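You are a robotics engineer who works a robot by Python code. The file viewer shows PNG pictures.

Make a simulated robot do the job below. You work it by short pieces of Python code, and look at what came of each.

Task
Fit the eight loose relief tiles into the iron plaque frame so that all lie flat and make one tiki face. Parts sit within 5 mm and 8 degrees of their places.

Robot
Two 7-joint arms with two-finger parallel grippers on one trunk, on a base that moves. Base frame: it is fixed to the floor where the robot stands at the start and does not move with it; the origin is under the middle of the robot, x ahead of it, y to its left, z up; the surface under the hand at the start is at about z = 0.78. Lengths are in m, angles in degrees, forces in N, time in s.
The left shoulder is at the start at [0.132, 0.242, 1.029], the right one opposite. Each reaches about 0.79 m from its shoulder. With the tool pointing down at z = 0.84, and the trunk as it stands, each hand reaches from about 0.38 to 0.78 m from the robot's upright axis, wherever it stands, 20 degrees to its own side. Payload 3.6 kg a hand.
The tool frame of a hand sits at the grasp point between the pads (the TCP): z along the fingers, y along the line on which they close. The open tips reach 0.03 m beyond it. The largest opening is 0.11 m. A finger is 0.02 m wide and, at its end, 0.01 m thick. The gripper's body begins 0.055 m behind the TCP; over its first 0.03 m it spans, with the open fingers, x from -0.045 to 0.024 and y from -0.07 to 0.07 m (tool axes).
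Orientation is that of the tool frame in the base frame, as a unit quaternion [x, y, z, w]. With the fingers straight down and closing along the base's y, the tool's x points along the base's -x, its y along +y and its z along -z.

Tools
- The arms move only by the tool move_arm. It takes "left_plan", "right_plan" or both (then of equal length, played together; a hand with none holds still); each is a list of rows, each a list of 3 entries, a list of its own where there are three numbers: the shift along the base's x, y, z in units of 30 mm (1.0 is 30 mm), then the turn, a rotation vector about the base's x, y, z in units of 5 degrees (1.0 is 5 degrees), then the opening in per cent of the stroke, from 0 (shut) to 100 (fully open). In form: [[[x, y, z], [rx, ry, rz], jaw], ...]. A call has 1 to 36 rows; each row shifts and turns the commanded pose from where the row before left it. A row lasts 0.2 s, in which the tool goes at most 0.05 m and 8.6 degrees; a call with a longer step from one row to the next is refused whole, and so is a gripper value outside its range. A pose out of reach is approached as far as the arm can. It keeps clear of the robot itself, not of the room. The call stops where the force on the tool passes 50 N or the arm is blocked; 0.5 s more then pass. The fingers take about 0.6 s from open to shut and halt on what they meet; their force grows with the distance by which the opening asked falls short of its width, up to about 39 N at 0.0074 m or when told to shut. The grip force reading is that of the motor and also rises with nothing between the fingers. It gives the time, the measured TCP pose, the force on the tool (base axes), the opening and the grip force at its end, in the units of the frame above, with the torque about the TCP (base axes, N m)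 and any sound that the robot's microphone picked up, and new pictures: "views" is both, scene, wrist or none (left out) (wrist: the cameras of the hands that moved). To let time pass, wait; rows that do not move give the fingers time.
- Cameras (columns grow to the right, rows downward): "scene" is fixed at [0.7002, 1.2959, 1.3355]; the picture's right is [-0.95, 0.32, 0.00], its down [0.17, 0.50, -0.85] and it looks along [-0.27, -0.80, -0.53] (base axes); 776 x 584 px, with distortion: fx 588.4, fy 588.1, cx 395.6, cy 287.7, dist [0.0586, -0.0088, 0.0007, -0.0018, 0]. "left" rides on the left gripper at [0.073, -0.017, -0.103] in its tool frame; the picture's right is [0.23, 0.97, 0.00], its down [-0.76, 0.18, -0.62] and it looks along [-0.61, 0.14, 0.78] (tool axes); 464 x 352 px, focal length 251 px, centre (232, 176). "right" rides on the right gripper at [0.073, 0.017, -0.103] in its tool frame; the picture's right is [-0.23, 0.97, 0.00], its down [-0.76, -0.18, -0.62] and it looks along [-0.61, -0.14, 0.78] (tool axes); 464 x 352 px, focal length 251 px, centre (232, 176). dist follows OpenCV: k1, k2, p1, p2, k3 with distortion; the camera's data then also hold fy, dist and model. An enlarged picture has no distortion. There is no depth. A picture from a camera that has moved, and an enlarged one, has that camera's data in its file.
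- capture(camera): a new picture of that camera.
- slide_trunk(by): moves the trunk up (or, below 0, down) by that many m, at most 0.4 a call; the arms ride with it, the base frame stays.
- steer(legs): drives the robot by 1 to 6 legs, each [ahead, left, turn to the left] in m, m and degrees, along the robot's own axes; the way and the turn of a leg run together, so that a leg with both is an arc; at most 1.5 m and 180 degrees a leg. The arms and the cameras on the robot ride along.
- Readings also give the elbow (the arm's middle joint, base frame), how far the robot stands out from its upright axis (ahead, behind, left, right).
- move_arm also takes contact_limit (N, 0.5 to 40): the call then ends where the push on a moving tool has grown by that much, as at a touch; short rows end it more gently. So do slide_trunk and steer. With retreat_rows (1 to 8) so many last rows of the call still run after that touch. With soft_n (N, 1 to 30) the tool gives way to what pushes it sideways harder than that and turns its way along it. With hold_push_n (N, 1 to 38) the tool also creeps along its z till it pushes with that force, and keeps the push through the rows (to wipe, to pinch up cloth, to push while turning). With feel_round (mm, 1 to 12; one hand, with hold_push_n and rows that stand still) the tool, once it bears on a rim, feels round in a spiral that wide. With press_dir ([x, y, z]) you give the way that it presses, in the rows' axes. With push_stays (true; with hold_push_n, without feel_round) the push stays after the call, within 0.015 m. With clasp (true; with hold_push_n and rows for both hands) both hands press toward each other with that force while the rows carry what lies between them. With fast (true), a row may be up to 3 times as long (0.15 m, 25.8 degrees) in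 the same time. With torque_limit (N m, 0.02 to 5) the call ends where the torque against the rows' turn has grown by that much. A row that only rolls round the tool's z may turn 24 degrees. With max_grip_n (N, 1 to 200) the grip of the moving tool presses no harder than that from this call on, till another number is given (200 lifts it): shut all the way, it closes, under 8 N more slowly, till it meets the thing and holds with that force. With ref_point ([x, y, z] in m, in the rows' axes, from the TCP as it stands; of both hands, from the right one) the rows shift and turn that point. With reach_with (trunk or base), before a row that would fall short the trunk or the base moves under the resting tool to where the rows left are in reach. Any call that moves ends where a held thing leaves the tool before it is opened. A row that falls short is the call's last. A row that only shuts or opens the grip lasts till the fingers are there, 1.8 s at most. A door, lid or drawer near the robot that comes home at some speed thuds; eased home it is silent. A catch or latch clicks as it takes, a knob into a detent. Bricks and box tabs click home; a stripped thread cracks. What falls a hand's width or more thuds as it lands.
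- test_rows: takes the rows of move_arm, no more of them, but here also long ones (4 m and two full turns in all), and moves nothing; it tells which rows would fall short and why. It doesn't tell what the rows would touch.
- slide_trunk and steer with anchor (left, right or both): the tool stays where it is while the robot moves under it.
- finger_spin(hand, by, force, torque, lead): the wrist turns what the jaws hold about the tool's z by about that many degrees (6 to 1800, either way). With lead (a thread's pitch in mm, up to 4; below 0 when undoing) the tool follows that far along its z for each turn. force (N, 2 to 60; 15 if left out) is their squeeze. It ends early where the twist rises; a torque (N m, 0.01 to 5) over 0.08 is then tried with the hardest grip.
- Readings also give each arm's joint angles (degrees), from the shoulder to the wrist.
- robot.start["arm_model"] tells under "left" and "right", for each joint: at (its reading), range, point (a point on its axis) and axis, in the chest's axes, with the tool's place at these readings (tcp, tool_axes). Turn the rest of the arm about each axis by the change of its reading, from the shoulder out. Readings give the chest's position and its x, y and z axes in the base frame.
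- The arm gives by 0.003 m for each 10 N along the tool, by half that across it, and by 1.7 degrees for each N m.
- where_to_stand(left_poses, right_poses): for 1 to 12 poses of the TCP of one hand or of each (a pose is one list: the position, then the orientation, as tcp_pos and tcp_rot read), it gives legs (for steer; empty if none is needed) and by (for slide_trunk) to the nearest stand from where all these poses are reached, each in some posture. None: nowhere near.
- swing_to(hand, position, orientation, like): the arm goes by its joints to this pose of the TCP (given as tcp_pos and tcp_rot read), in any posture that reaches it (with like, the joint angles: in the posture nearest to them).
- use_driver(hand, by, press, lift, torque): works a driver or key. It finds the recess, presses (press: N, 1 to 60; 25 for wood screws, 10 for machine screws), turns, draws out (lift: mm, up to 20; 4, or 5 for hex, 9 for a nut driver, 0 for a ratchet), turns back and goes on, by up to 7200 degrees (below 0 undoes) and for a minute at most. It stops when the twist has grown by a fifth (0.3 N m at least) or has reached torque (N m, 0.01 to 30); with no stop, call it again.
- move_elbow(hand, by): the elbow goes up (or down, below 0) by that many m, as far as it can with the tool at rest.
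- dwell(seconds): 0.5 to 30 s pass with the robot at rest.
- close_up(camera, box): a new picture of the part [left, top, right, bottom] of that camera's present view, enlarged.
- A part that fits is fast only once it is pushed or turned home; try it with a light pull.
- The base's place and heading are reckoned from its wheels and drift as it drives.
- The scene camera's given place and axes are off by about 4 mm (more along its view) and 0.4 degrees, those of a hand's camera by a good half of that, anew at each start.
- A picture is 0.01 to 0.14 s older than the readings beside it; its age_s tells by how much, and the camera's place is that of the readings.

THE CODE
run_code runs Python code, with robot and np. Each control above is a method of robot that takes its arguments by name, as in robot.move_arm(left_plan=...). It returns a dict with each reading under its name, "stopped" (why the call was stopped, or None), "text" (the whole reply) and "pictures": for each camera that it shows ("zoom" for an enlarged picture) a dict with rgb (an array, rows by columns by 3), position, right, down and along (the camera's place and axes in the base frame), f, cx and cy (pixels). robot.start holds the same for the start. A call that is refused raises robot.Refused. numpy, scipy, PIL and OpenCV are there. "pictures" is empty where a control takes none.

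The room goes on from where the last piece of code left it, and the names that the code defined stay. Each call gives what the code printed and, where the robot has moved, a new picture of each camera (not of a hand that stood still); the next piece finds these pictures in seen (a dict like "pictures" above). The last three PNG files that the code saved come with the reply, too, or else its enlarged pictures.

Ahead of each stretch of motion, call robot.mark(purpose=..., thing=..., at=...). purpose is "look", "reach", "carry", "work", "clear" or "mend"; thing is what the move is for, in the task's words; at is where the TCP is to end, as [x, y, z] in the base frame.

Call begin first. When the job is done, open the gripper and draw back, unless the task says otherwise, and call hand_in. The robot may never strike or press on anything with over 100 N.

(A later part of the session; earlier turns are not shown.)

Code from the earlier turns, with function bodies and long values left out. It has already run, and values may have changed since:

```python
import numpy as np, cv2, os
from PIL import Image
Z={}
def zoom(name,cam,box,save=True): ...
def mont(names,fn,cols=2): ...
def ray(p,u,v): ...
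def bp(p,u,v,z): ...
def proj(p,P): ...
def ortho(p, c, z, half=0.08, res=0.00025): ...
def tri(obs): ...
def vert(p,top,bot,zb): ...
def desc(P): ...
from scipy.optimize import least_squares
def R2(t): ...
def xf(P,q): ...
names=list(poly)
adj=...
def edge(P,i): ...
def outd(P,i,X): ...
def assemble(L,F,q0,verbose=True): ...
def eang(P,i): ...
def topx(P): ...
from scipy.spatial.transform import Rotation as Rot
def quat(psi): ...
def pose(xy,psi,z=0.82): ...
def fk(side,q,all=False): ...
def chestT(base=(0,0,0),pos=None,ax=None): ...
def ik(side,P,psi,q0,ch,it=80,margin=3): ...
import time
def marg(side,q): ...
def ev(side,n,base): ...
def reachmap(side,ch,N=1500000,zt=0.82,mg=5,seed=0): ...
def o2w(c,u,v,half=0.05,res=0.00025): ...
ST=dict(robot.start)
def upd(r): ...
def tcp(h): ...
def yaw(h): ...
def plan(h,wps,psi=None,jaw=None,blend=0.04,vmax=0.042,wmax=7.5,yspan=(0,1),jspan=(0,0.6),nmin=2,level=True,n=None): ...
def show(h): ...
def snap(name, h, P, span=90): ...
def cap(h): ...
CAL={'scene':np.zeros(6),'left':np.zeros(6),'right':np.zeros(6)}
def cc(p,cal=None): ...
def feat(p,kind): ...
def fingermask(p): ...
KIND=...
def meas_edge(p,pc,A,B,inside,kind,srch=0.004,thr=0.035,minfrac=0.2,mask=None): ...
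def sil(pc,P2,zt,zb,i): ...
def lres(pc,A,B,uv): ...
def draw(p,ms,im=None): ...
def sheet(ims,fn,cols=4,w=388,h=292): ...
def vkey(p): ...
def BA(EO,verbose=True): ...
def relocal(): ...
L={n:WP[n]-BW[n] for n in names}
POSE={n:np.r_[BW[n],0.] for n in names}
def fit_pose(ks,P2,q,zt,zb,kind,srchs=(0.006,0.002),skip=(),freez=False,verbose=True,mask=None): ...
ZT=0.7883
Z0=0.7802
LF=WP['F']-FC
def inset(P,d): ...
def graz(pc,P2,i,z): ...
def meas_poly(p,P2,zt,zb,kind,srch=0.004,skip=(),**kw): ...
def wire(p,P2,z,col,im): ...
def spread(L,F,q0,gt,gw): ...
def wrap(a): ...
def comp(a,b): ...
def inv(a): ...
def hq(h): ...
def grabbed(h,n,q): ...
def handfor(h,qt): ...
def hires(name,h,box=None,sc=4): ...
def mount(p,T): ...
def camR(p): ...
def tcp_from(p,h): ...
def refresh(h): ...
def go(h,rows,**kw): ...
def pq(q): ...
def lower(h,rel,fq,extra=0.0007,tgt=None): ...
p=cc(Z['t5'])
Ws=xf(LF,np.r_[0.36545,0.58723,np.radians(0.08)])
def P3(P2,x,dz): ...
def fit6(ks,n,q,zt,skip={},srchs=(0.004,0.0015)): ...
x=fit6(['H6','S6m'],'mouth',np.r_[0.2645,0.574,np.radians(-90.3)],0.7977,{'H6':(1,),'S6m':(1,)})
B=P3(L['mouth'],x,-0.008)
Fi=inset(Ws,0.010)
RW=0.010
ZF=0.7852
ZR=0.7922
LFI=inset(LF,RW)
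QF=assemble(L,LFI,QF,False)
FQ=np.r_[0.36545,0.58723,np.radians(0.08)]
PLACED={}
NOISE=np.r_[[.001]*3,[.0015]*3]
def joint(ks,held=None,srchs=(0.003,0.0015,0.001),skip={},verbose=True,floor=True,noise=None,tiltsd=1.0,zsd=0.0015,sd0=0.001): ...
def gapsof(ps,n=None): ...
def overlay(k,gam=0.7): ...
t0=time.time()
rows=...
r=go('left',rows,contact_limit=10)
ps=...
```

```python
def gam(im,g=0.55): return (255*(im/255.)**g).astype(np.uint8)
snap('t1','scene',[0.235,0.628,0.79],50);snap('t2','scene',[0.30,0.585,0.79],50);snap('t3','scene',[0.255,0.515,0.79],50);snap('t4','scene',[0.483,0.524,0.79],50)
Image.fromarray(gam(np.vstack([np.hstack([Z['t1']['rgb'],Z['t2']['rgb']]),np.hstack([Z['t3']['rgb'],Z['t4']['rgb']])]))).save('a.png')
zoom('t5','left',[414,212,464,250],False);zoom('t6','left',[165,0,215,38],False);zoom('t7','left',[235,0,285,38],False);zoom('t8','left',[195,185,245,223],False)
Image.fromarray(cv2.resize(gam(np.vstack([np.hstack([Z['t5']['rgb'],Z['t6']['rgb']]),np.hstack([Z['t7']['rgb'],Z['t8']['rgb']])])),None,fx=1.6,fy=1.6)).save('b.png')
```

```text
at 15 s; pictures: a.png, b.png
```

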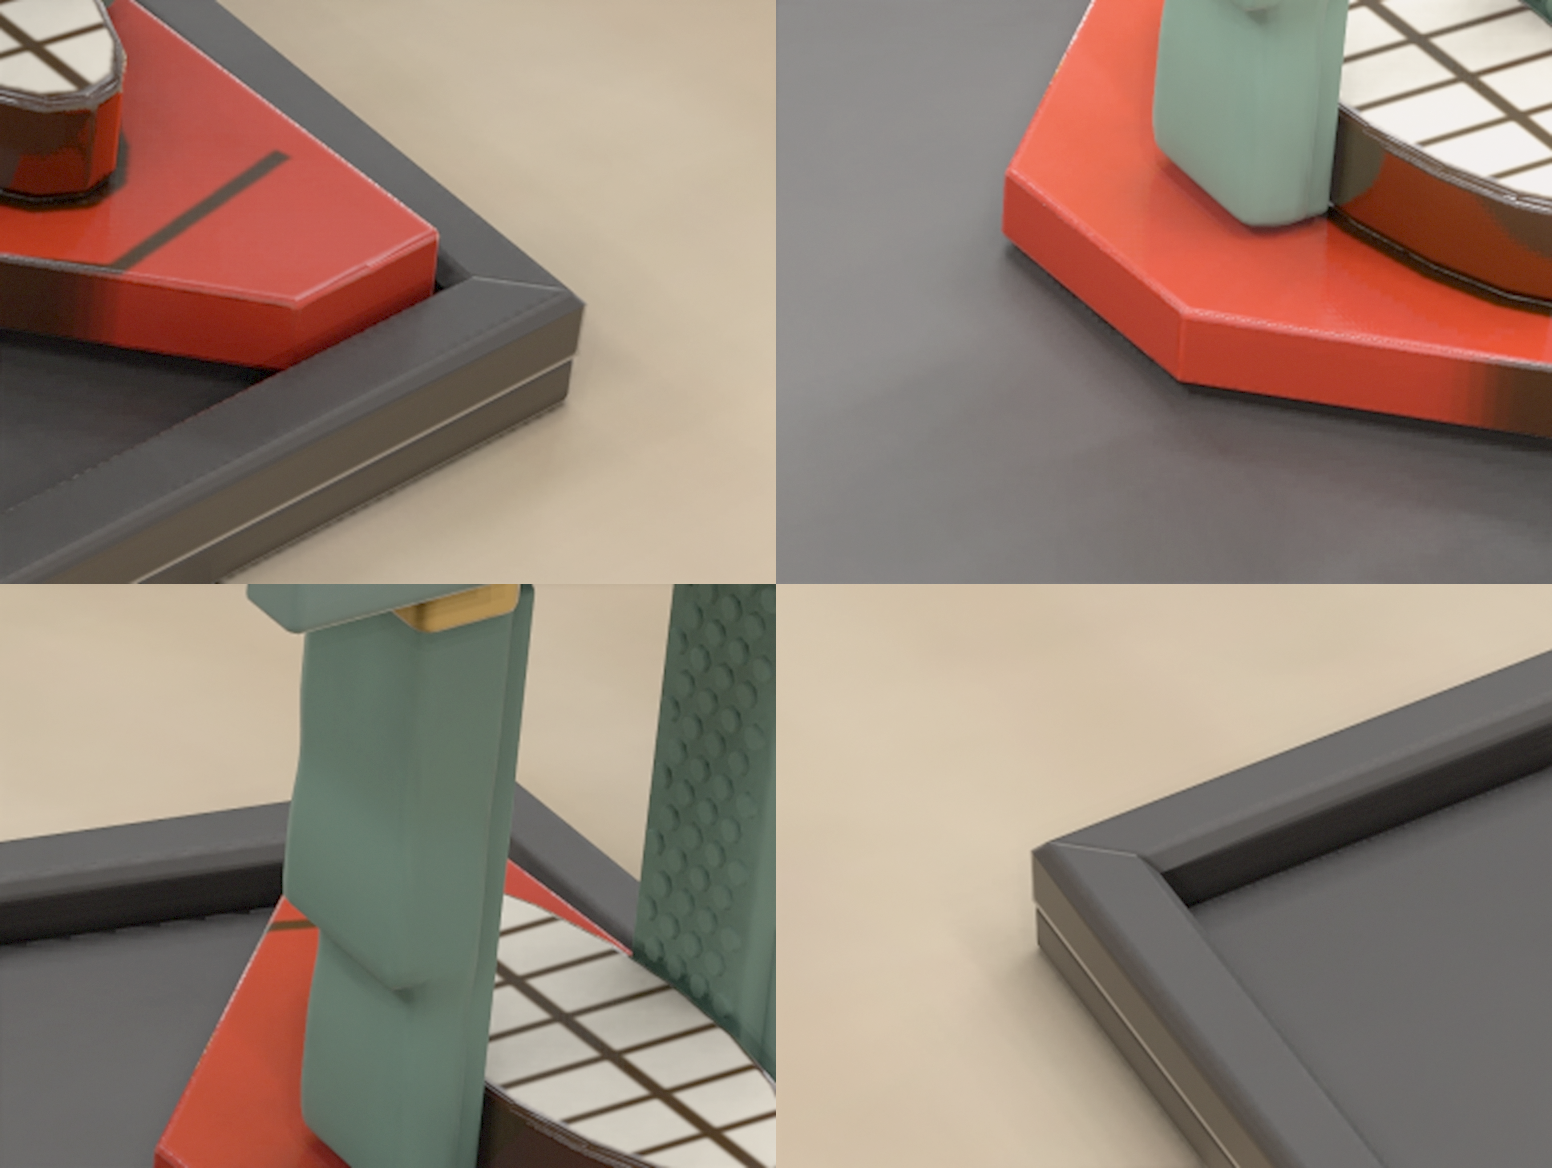

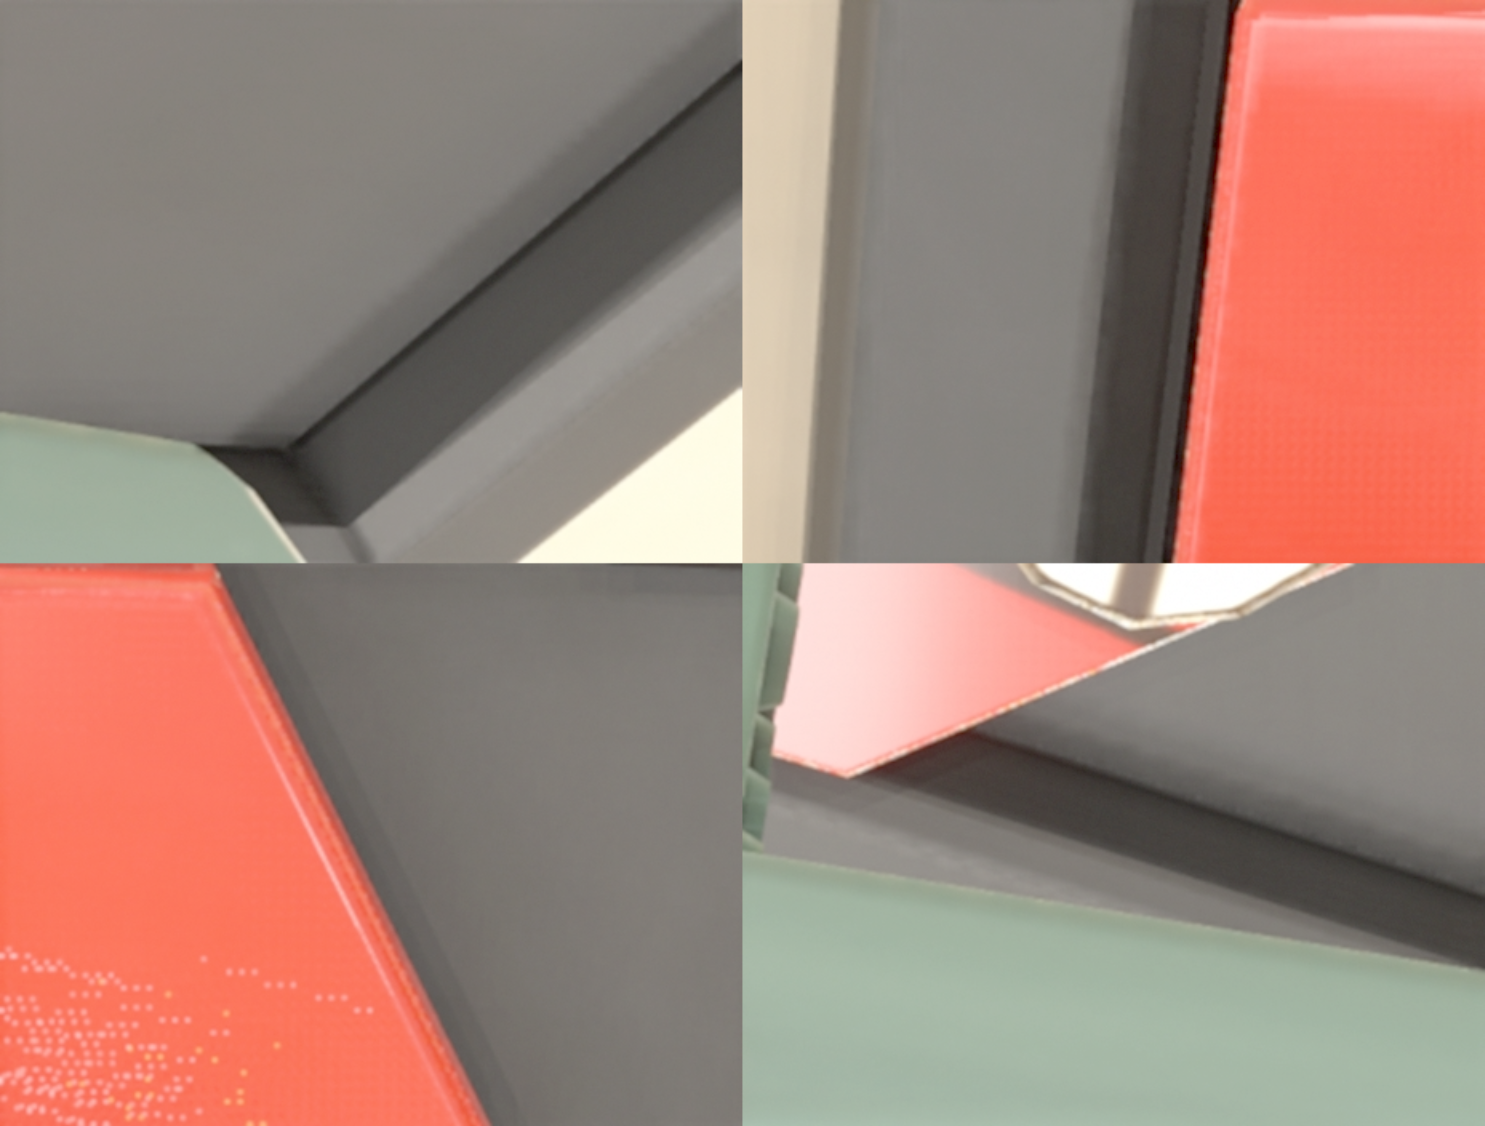

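```python
rows=[[[0.1/30,-0.9/30,0],[0,0,-0.04],0],[[0.0,-0.8/30,-0.6/30],[0,0,-0.03],0],[[0,0,0],[0,0,0],0],[[0,0,0],[0,0,0],0],[[0,0,0],[0,0,0],0]]
r=go('left',rows); print(r['left_wrist_torque'])
hires('H8','left'); zoom('S8','scene',[350,245,570,410],False); snap('S8m','scene',[0.265,0.572,0.80],128)
ps=joint(['H8','S8m','S8'],('mouth',np.r_[0.266,0.5735,np.radians(-90.2),0.7945,0,0]),skip={('H8','mouth',1),('S8m','mouth',1),('S8','mouth',1)},tiltsd=2); gapsof(ps)
Image.fromarray(overlay('H8')).save('a.png'); Image.fromarray(np.hstack([gam(Z['S7m']['rgb'],.7),gam(Z['S8m']['rgb'],.7)])).save('b.png')
```

```text
5 rows ['left_mean force: [-1.01, 1.82, 3.97]', 'right_mean force: [0.17, -0.28, 0.16]', "left joints allow a turn about the tool's z of: [150.0, -220.0]"] elbow [0.001, 0.5077, 0.9286]
left pos [0.26823, 0.57138, 0.82564] ypr [-8.332e+01  1.200e-01 -5.000e-02] F [-2.2, 2.3, 3.6] w 0.0314 gf 22.3 q [-37.2, 52.6, 72.8, 118.5, 131.2, -140.7, -37.0] chest [0.1125, 0.0006, 1.0357]
[-0.07, -0.12, 0.04]
H8 cam shift (world) [-1.63  1.59 -0.86] [ 0.02 -0.01 -0.  ]
H8 F2:0.0,0.0 I1:0.0,0.1 mouth0:-0.1,0.0 mouth2:0.0,0.1 mouth3:-0.3,0.1 mouth4:0.3,-0.3
S8m F1:-0.1,-0.0 F2:-0.1,0.0 F3:-0.1,-0.2 I1:0.2,0.2 mouth0:0.3,-0.3 mouth2:-0.3,0.0 mouth3:-0.0,-0.0 mouth4:-0.1,0.6
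S8 F0:-0.2,-0.2 F1:-0.2,-0.1 F2:-0.1,-0.0 F3:0.1,0.0 F4:-0.1,-0.2 F5:0.1,-0.2 I0:-0.0,-0.0 I1:0.0,0.1 mouth0:-0.1,-0.8 mouth2:-0.2,0.0 mouth3:0.0,0.0 mouth4:-0.3,-0.0
frame (array([365.5 , 587.36]), np.float64(0.03))
mouth off nominal [ 0.96 -0.09] 0.26 ztop 794.1 tilt [-1.01  1.4 ]
gaps mouth0-F:[3.2 2.6] mouth1-F:[2.7 2.5] mouth5-F:[2.3 2.2]
at 16 s; pictures: scene, a.png, b.png
```

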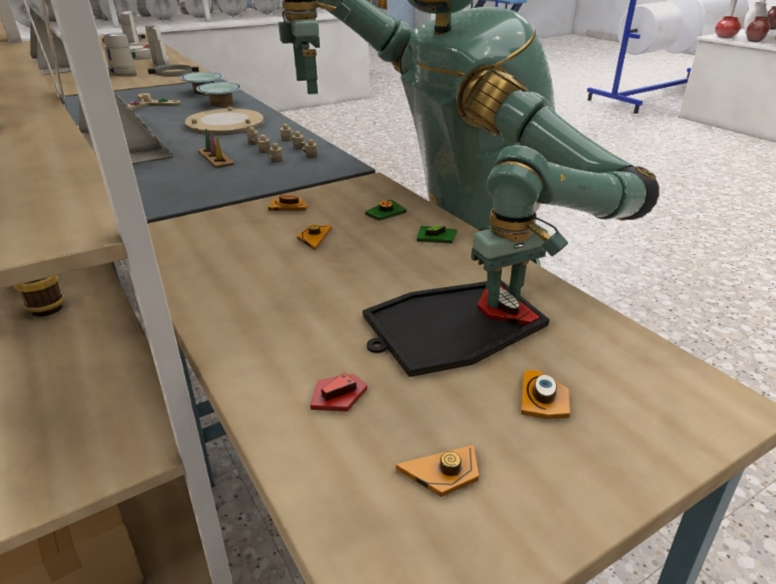

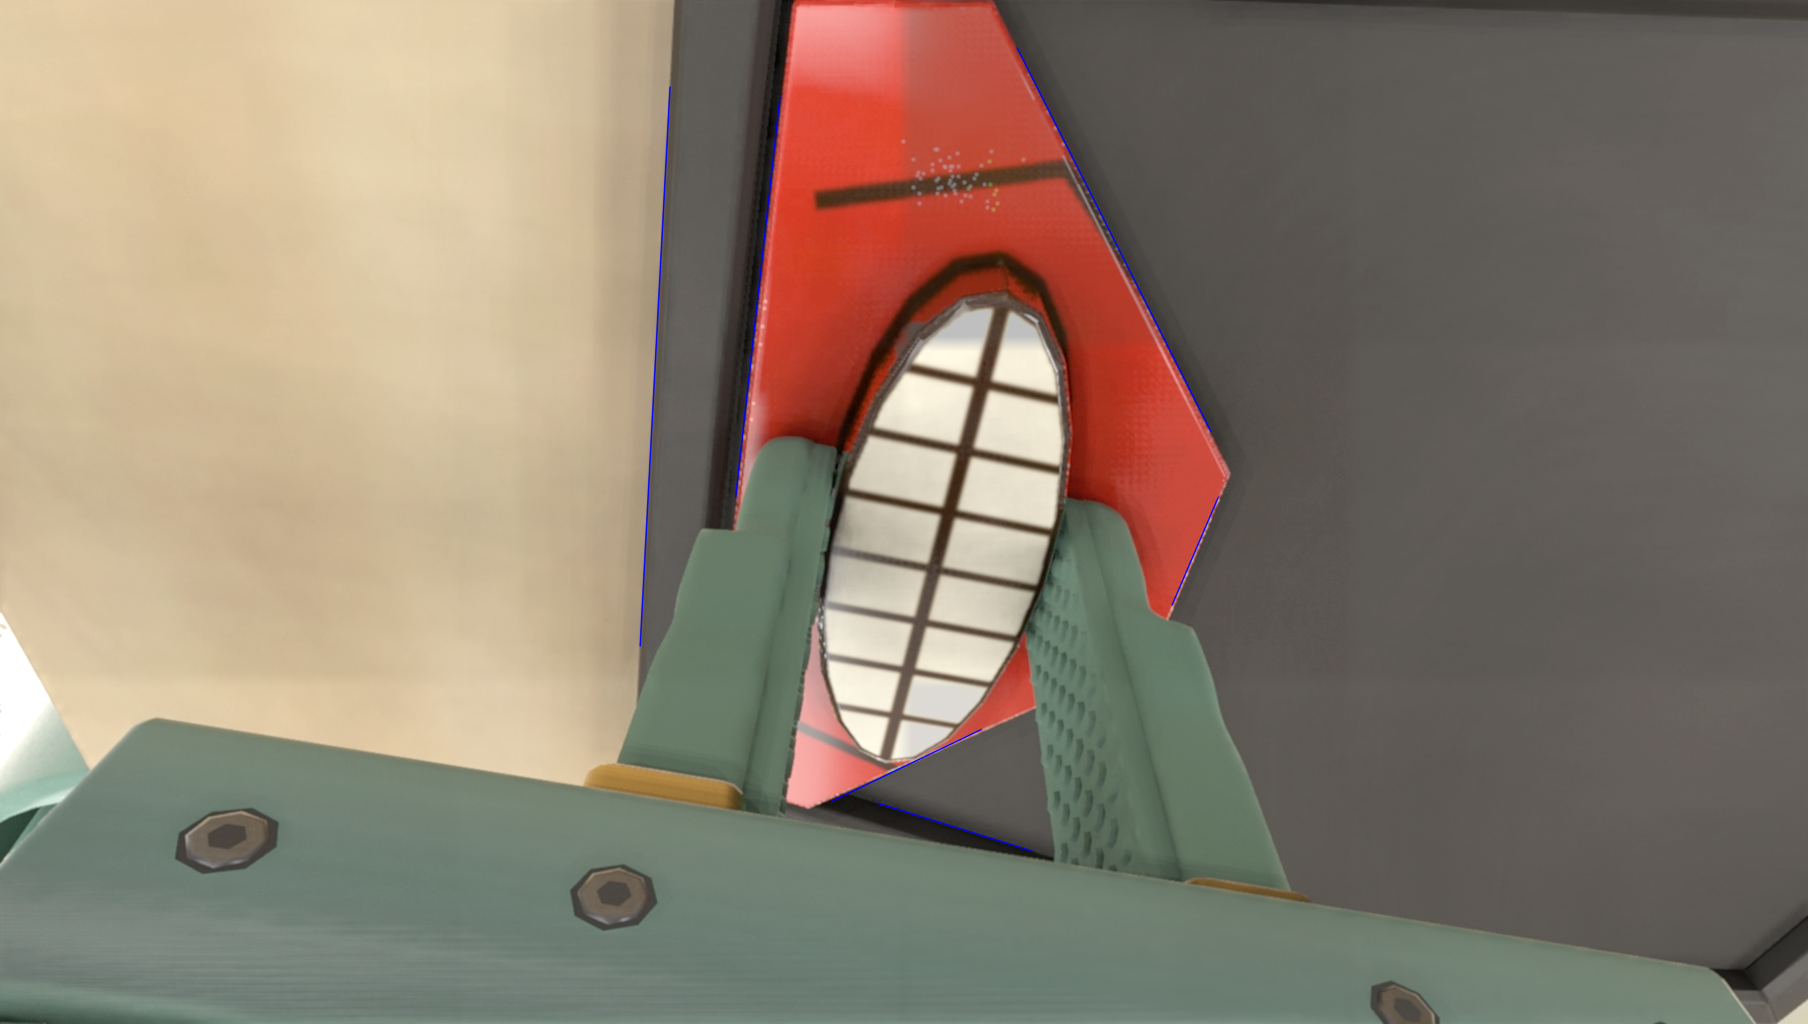

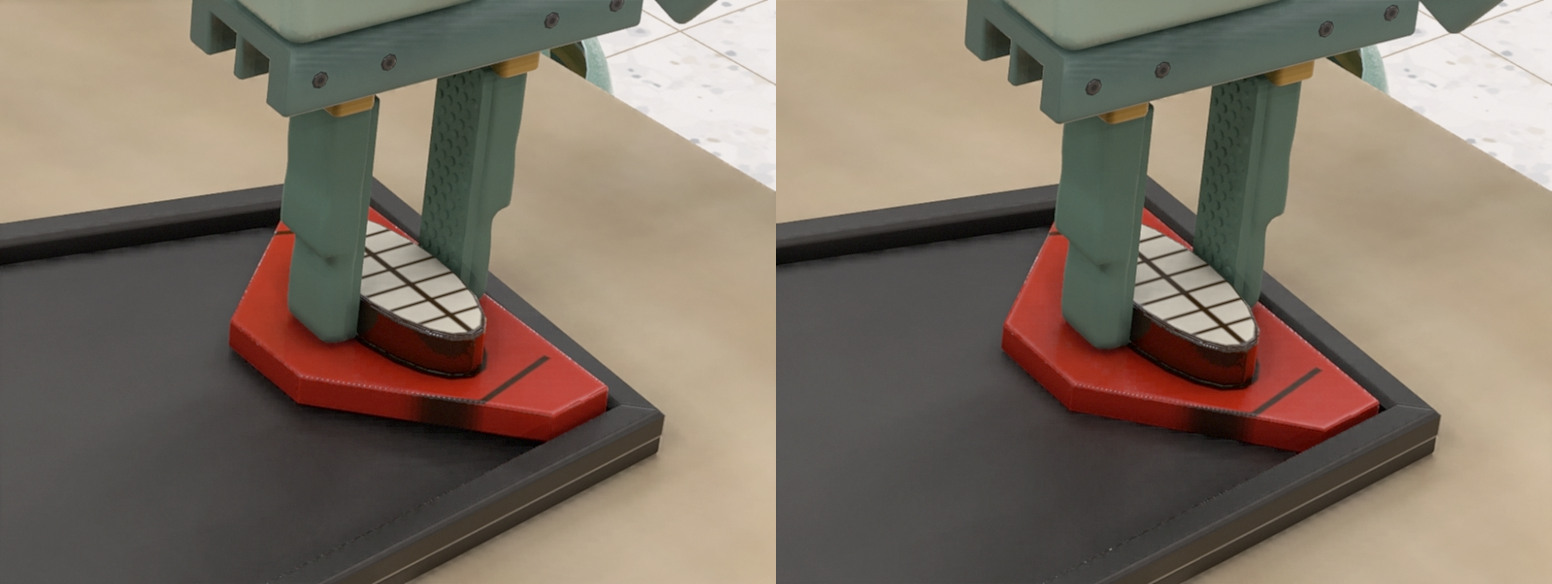

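```python
rows=[[[-0.8/30,0.1/30,0],[0,0,0],0],[[-0.6/30,0.0,0],[0,0,0],0],[[0,0,0],[0,0,0],0],[[0,0,0],[0,0,0],0],[[0,0,0],[0,0,0],0]]
r=go('left',rows); print(r['left_wrist_torque'])
robot.mark(purpose='clear',thing='mouth tile',at=[0.266,0.573,0.86])
r=go('left',[[[0,0,0],[0,0,0],42]])
hires('H9','left'); zoom('S9','scene',[350,245,570,410],False); snap('S9m','scene',[0.265,0.572,0.80],128)
ps=joint(['H9','S9m','S9'],('mouth',np.r_[0.2655,0.5735,np.radians(-90.2),0.794,0,0]),skip={('H9','mouth',1),('S9m','mouth',1),('S9','mouth',1)},tiltsd=2); gapsof(ps)
Image.fromarray(overlay('H9')).save('a.png'); Image.fromarray(np.hstack([gam(Z['S8m']['rgb'],.7),gam(Z['S9m']['rgb'],.7)])).save('b.png')
```

```text
5 rows ['left_mean force: [1.59, 0.48, 3.92]', 'right_mean force: [0.28, 0.31, -0.01]', "left joints allow a turn about the tool's z of: [150.0, -220.0]"] elbow [-0.0021, 0.505, 0.927]
left pos [0.26443, 0.5738, 0.82456] ypr [-83.31   0.24  -0.1 ] F [2.7, 0.0, 3.4] w 0.0314 gf 22.7 q [-37.3, 52.3, 73.0, 118.7, 131.2, -140.8, -37.1] chest [0.1128, 0.0003, 1.0357]
[-0.01, -0.18, 0.02]
1 rows ['left_mean force: [0.08, -0.03, 0.0]', 'right_mean force: [-0.25, 0.08, 0.19]', "left joints allow a turn about the tool's z of: [150.0, -220.0]"] elbow [-0.0031, 0.5065, 0.9276]
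left pos [0.26443, 0.57386, 0.82477] ypr [-83.33   0.23  -0.14] F [-0.8, 0.4, 0.1] w 0.0464 gf 0.1 q [-37.4, 52.3, 73.1, 118.7, 131.2, -140.7, -37.0] chest [0.1128, 0.0007, 1.0356]
H9 cam shift (world) [ 1.09 -1.01  0.09] [-0.05 -0.02 -0.  ]
H9 F2:0.0,0.0 I1:0.1,0.1 mouth0:-0.1,-0.1 mouth2:-0.1,0.2 mouth3:-0.2,-0.1 mouth4:-0.1,0.1 mouth5:0.0,0.2
S9m F1:-0.1,-0.0 F2:-0.1,0.0 F3:-0.1,-0.2 I1:0.2,0.2 mouth0:0.2,-0.5 mouth2:-0.3,-0.1 mouth3:-0.0,-0.1 mouth4:-0.1,0.4
S9 F0:-0.2,-0.2 F1:-0.2,-0.1 F2:-0.1,-0.0 F3:0.1,0.0 F4:-0.1,-0.2 F5:0.1,-0.2 I0:-0.0,-0.0 I1:0.1,0.1 mouth0:-0.3,-1.0 mouth2:-0.2,-0.0 mouth3:0.0,0.0 mouth4:-0.4,-0.1
frame (array([365.51, 587.36]), np.float64(0.03))
mouth off nominal [-0.1  -0.32] 0.09 ztop 793.9 tilt [-0.79  1.1 ]
gaps mouth0-F:[1.9 1.7] mouth1-F:[2.6 2.4] mouth5-F:[1.9 2. ]
at 18 s; pictures: scene, left, a.png, b.png
```

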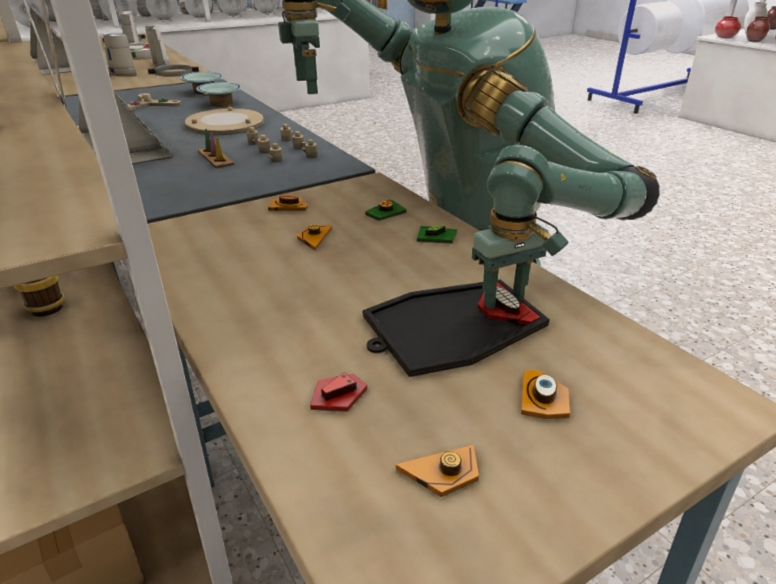

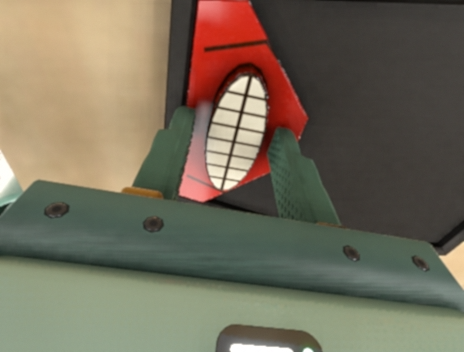

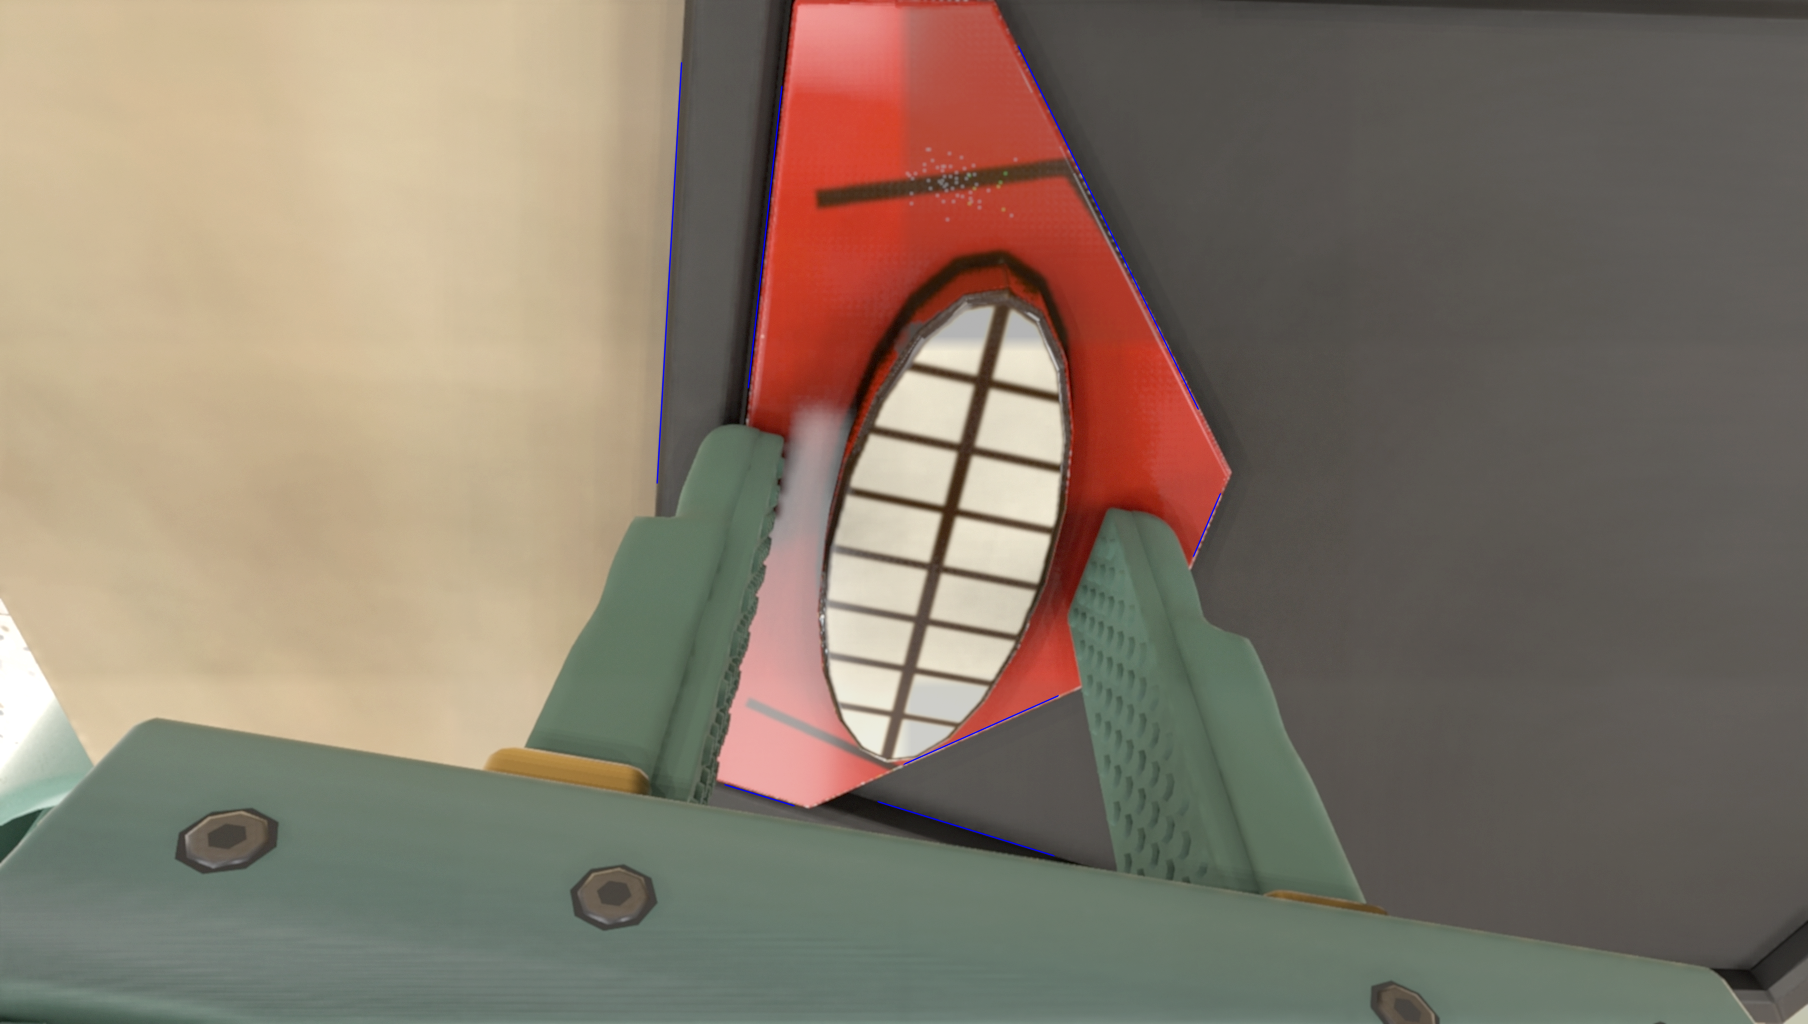

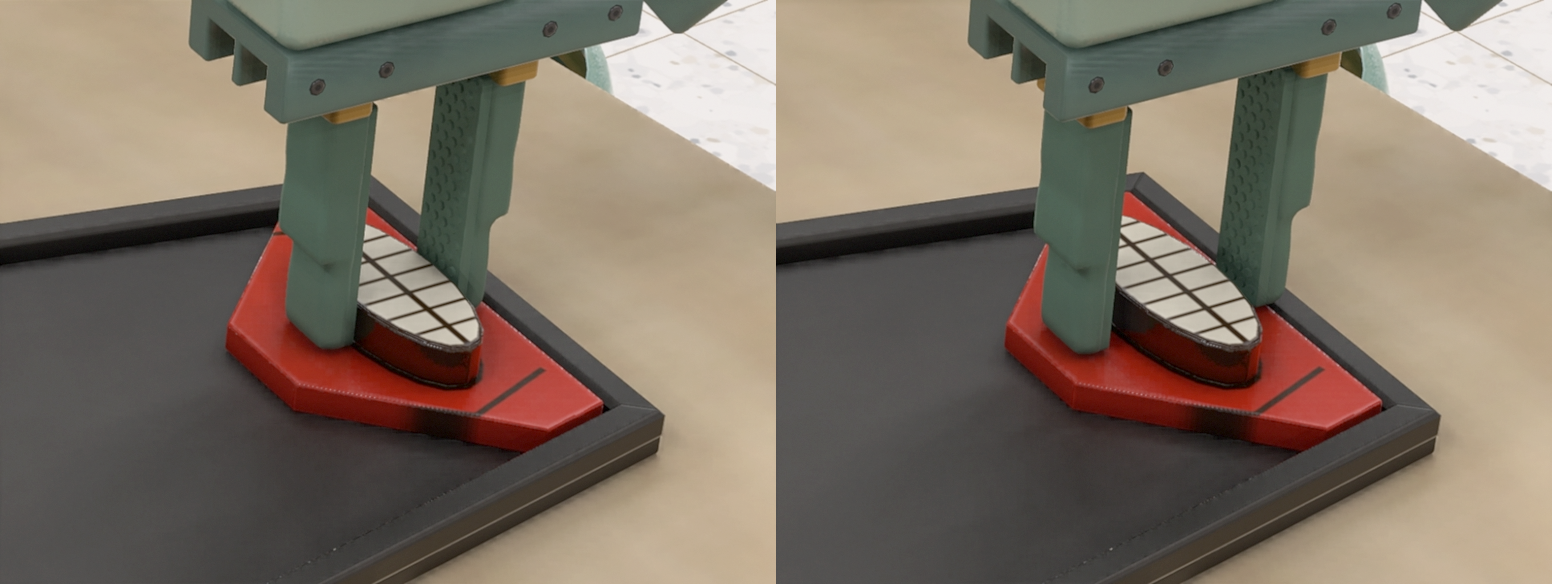

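```python
def simrows(h,rows,q=None,start=None,base=None):
    ch=(np.array(ST['chest position']),np.array(ST['chest axes']).T) if base is None else base
    q=np.array(ST[h+'_joint angles'] if q is None else q,float); p,ps_=(tcp(h)[0],yaw(h)[0]) if start is None else start; zmin=9
    for d,w,j in rows:
        for _ in range(3):
            p=p+np.array(d)*0.01; ps_+=w[2]*5/3; q,e,el=ik(h,p,ps_,q,ch,it=10,margin=2); zmin=min(zmin,el[2])
    return q.round(0),round(e*1000,1),el.round(3),round(zmin,3)
q=np.array([-51.6,117.6,52.7,66.0,133.7,-91.1,14.6])
print(simrows('left',[[[-0.31/0.03/10,0.031/0.3,0.02/0.3],[0,0,-71.7/50],0]]*10,q,(np.array([0.575,0.5428,0.82]),-11.1)))
ZF=0.786; RW=0.0112; LFI=inset(LF,0.0108); QF=assemble(L,inset(LF,RW),QF,False)
PLACED['mouth']=ps['mouth'][:3].copy()
print({n:round(wrap(np.degrees(QF[n][2])),1) for n in names})
p0,_=tcp('left'); b=POSE['cheekB'][:2]
for ps_ in[-60,-90,-30]:
    rows=plan('left',[[p0[0],p0[1],0.885],[b[0],b[1],0.885],[b[0],b[1],0.855]],ps_,38,blend=0.03,yspan=(0.1,0.9))
    print(ps_,len(rows),robot.test_rows(left_plan=rows+[[[0,0,-1.17],[0,0,0],38]])['text'],simrows('left',rows+[[[0,0,-1.17],[0,0,0],38]]))
```

```text
(array([ -39.,   54.,   76.,  119.,  135., -142.,  -35.]), np.float64(0.2), array([-0.002,  0.51 ,  0.937]), np.float64(0.937))
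{'mouth': np.float64(-90.3), 'nose': np.float64(-14.4), 'cheekA': np.float64(-161.2), 'eyeA': np.float64(31.2), 'eyeB': np.float64(-49.3), 'cheekB': np.float64(118.5), 'gA': np.float64(-99.7), 'gB': np.float64(-57.1)}
-60 15 every row is in reach (array([-64., 133.,  77., 113., 121., -97.,  35.]), np.float64(0.0), array([0.364, 0.45 , 1.055]), np.float64(0.929))
-90 15 every row is in reach (array([-64., 133.,  77., 113., 121., -97.,   5.]), np.float64(0.0), array([0.364, 0.45 , 1.055]), np.float64(0.929))
-30 15 every row is in reach (array([-64., 133.,  77., 113., 121., -97.,  65.]), np.float64(0.0), array([0.364, 0.45 , 1.055]), np.float64(0.929))
at 18 s; pictures: scene
```

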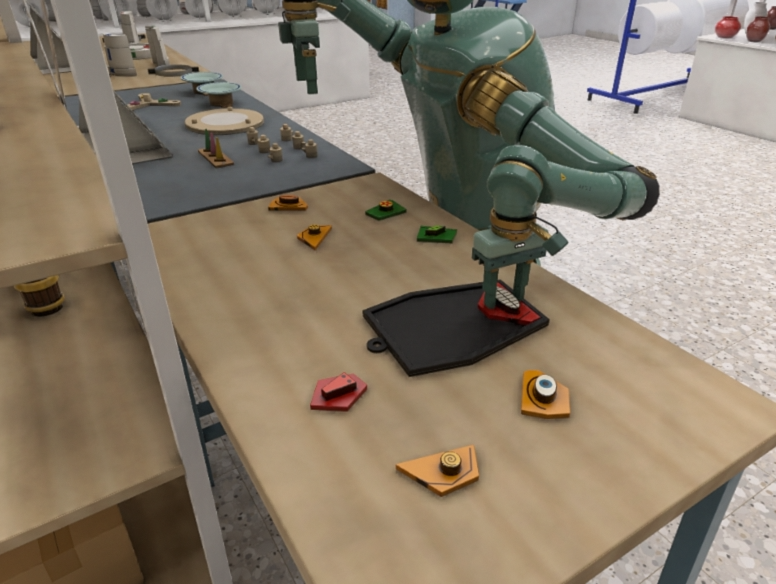

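```python
def run(h,rows,check=[],**kw):
    t=robot.test_rows(**{h+'_plan':rows+check})['text']; s_=simrows(h,rows+check); print(t,s_)
    if not t.startswith('every') or s_[3]<0.87: raise RuntimeError('not run')
    return go(h,rows,**kw)
rows=plan('left',[[p0[0],p0[1],0.885],[b[0],b[1],0.885],[b[0],b[1],0.85]],-95,38,blend=0.03,yspan=(0.1,0.9),jspan=(0.2,0.6))
robot.mark(purpose='reach',thing='dotted cheek tile',at=[float(b[0]),float(b[1]),0.8205])
r=run('left',rows)
hires('H10','left',[116,0,340,170]); snap('S10t','scene',[*b,ZT],128)
q=fit_pose(['H10'],L['cheekB'],POSE['cheekB'],ZT,Z0,'orange',freez=True); print(POSE['cheekB'])
zoom('S10','scene',[350,245,570,410],False); snap('S10m','scene',[0.265,0.572,0.80],128)
ps=joint(['S10m','S10']); gapsof(ps)
Image.fromarray(draw(Z['H10'],[m for k,m in fit_pose.M])).save('a.png'); Image.fromarray(overlay('S10m')).save('b.png')
```

```text
every row is in reach (array([ -61.,  133.,   79.,  113.,  127., -101.,    2.]), np.float64(0.0), array([0.362, 0.451, 1.067]), np.float64(0.929))
15 rows ["left joints allow a turn about the tool's z of: [170.0, -190.0]"] elbow [0.3628, 0.4459, 1.0975]
left pos [0.50914, 0.19995, 0.84959] ypr [-95.02   0.18  -0.31] F [-0.1, 0.9, -0.1] w 0.0424 gf 0.1 q [-53.9, 134.8, 69.6, 113.3, 127.0, -94.0, -2.0] chest [0.1128, 0.0006, 1.036]
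fit [515.67 194.75] 0.11 dz -18.61 [(1, 56, [-0.04, 0.06]), (2, 37, [0.09, -0.12]), (3, 36, [1.94, -0.03])]
[0.50764974 0.20283454 0.        ]
S10m F1:-0.1,0.0 F2:-0.1,0.0 F3:-0.1,-0.1 I1:0.3,0.3 mouth0:-0.3,-0.7 mouth2:-0.2,-0.5 mouth3:-0.2,-0.3 mouth4:0.2,0.0 mouth5:-0.4,-0.4
S10 F0:-0.2,-0.2 F1:-0.2,-0.0 F2:-0.1,-0.0 F3:0.1,0.0 F4:-0.0,-0.2 F5:0.1,-0.2 I0:0.0,0.0 I1:0.2,0.2 mouth0:-0.8,-1.4 mouth2:-0.0,-0.5 mouth3:-0.0,-0.2 mouth4:0.1,-1.3 mouth5:-0.6,-0.7
frame (array([365.49, 587.39]), np.float64(0.04))
mouth off nominal [0.3  0.06] -0.59
gaps mouth0-F:[0.9 2.1] mouth1-F:[1.3 1.4] mouth5-F:[1.5 1.8]
at 21 s; pictures: scene, left, a.png, b.png
```

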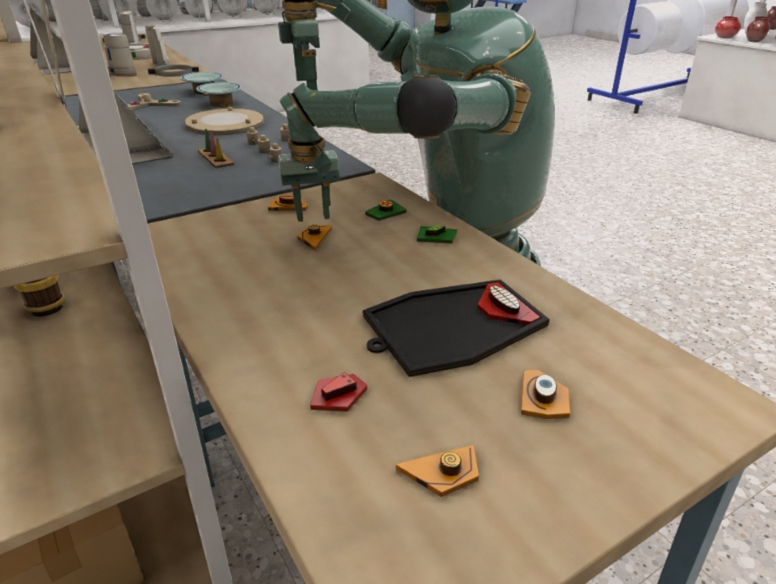

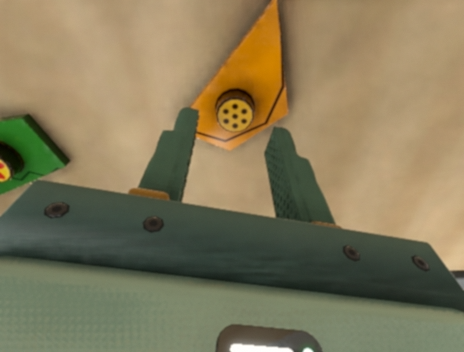

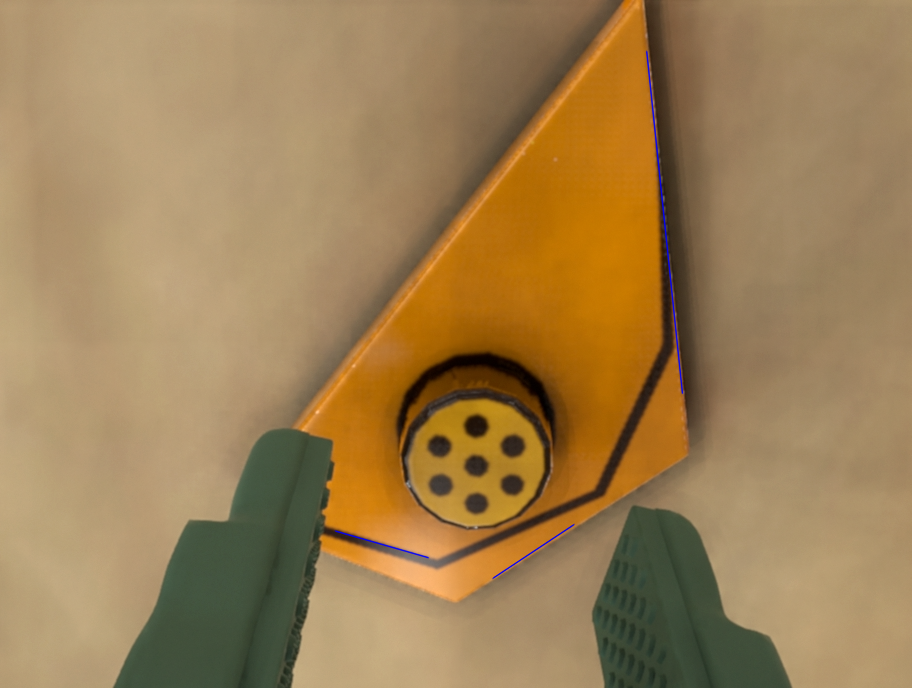

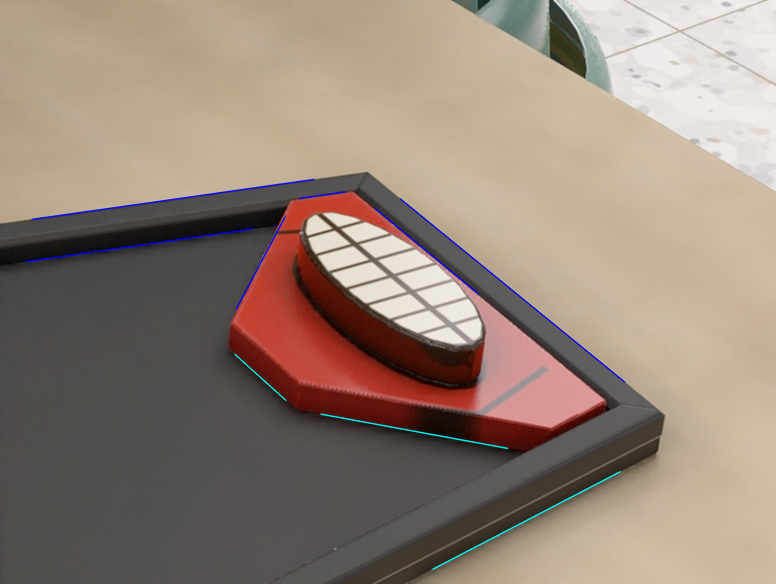

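```python
def feat(p,kind):
    key='_f'+kind
    if key not in p:
        im=cv2.GaussianBlur(p['rgb'].astype(np.float32),(0,0),0.7); r,g,b_=im[...,0],im[...,1],im[...,2]
        if kind=='red': f=(r-g)/(r+g+20)*1.6
        elif kind=='orange': f=(r-b_)/(r+b_+20)*1.6
        elif kind=='green': f=(g-0.5*(r+b_))/(g+0.5*(r+b_)+20)*2.2
        elif kind=='redL': f=(r-g)/110
        elif kind=='orangeL': f=(r-b_)/130
        elif kind=='greenL': f=(g-0.5*(r+b_))/55
        elif kind=='dark': f=-np.log(r+25)*0.9
        p[key]=f
    return p[key]
print(bp(cc(Z['H10']),476,465,0.802))
q=fit_pose(['H10'],L['cheekB'],POSE['cheekB'],ZT,Z0,'orange',(0.003,0.001))
qs_=fit_pose(['S10t'],L['cheekB'],POSE['cheekB'],ZT,Z0,'orange',(0.002,0.001))
print(tcp('left')[0],r['left_tcp_pos'])
def descend(h,b,psi,jaw,z=0.8205):
    p0=tcp(h)[0]; d=np.r_[b-hq(h)[:2],z-p0[2]]; dp=0 if psi is None else wrap(psi-yaw(h)[0])
    print('descend',(d*1000).round(1),round(dp,1))
    return [[[d[0]*a/0.03,d[1]*a/0.03,d[2]*c/0.03],[0,0,dp*a/5],jaw] for a,c in zip([0.5,0.4,0.1,0],[0.2,0.3,0.3,0.2])]
r=go('left',descend('left',q[:2],None,38),contact_limit=10)
hires('H11','left',[116,0,340,250]); q=fit_pose(['H11'],L['cheekB'],q,ZT,Z0,'orange',(0.003,0.001)); print(hq('left'))
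Image.fromarray(draw(Z['H11'],[m for k,m in fit_pose.M])).save('a.png'); Image.fromarray(snap('t','scene',[*b,0.80],128)['rgb']).save('b.png')
```

```text
[0.51009675 0.2025242  0.802     ]
fit [510.24 202.  ] -0.04 dz 0.00 [(1, 59, [0.0, -0.05]), (2, 72, [0.05, -0.0]), (3, 40, [-0.13, 0.06])]
fit [507.58 202.99] -0.1 dz -0.00 [(0, 144, [0.04, 0.01]), (1, 94, [0.02, 0.0]), (2, 64, [0.03, 0.01]), (3, 41, [-0.13, 0.17])]
[0.50914 0.19995 0.84959] [0.5086, 0.1989, 0.8482]
descend [  1.3   1.9 -29.1] 0
4 rows ["left joints allow a turn about the tool's z of: [170.0, -190.0]"] elbow [0.3637, 0.4425, 1.0883]
left pos [0.51096, 0.20322, 0.82029] ypr [-95.08   0.12  -0.2 ] F [-0.3, -0.2, -0.3] w 0.0424 gf 0.0 q [-55.4, 135.5, 65.4, 112.8, 121.9, -88.0, -4.4] chest [0.1127, 0.0002, 1.038]
fit [510.58 202.81] -0.14 dz -0.00 [(1, 67, [-0.0, 0.02]), (2, 43, [0.06, -0.08]), (3, 38, [-0.06, 0.08])]
[ 0.51085631  0.20329652 -1.65954399]
at 23 s; pictures: scene, left, a.png, b.png
```

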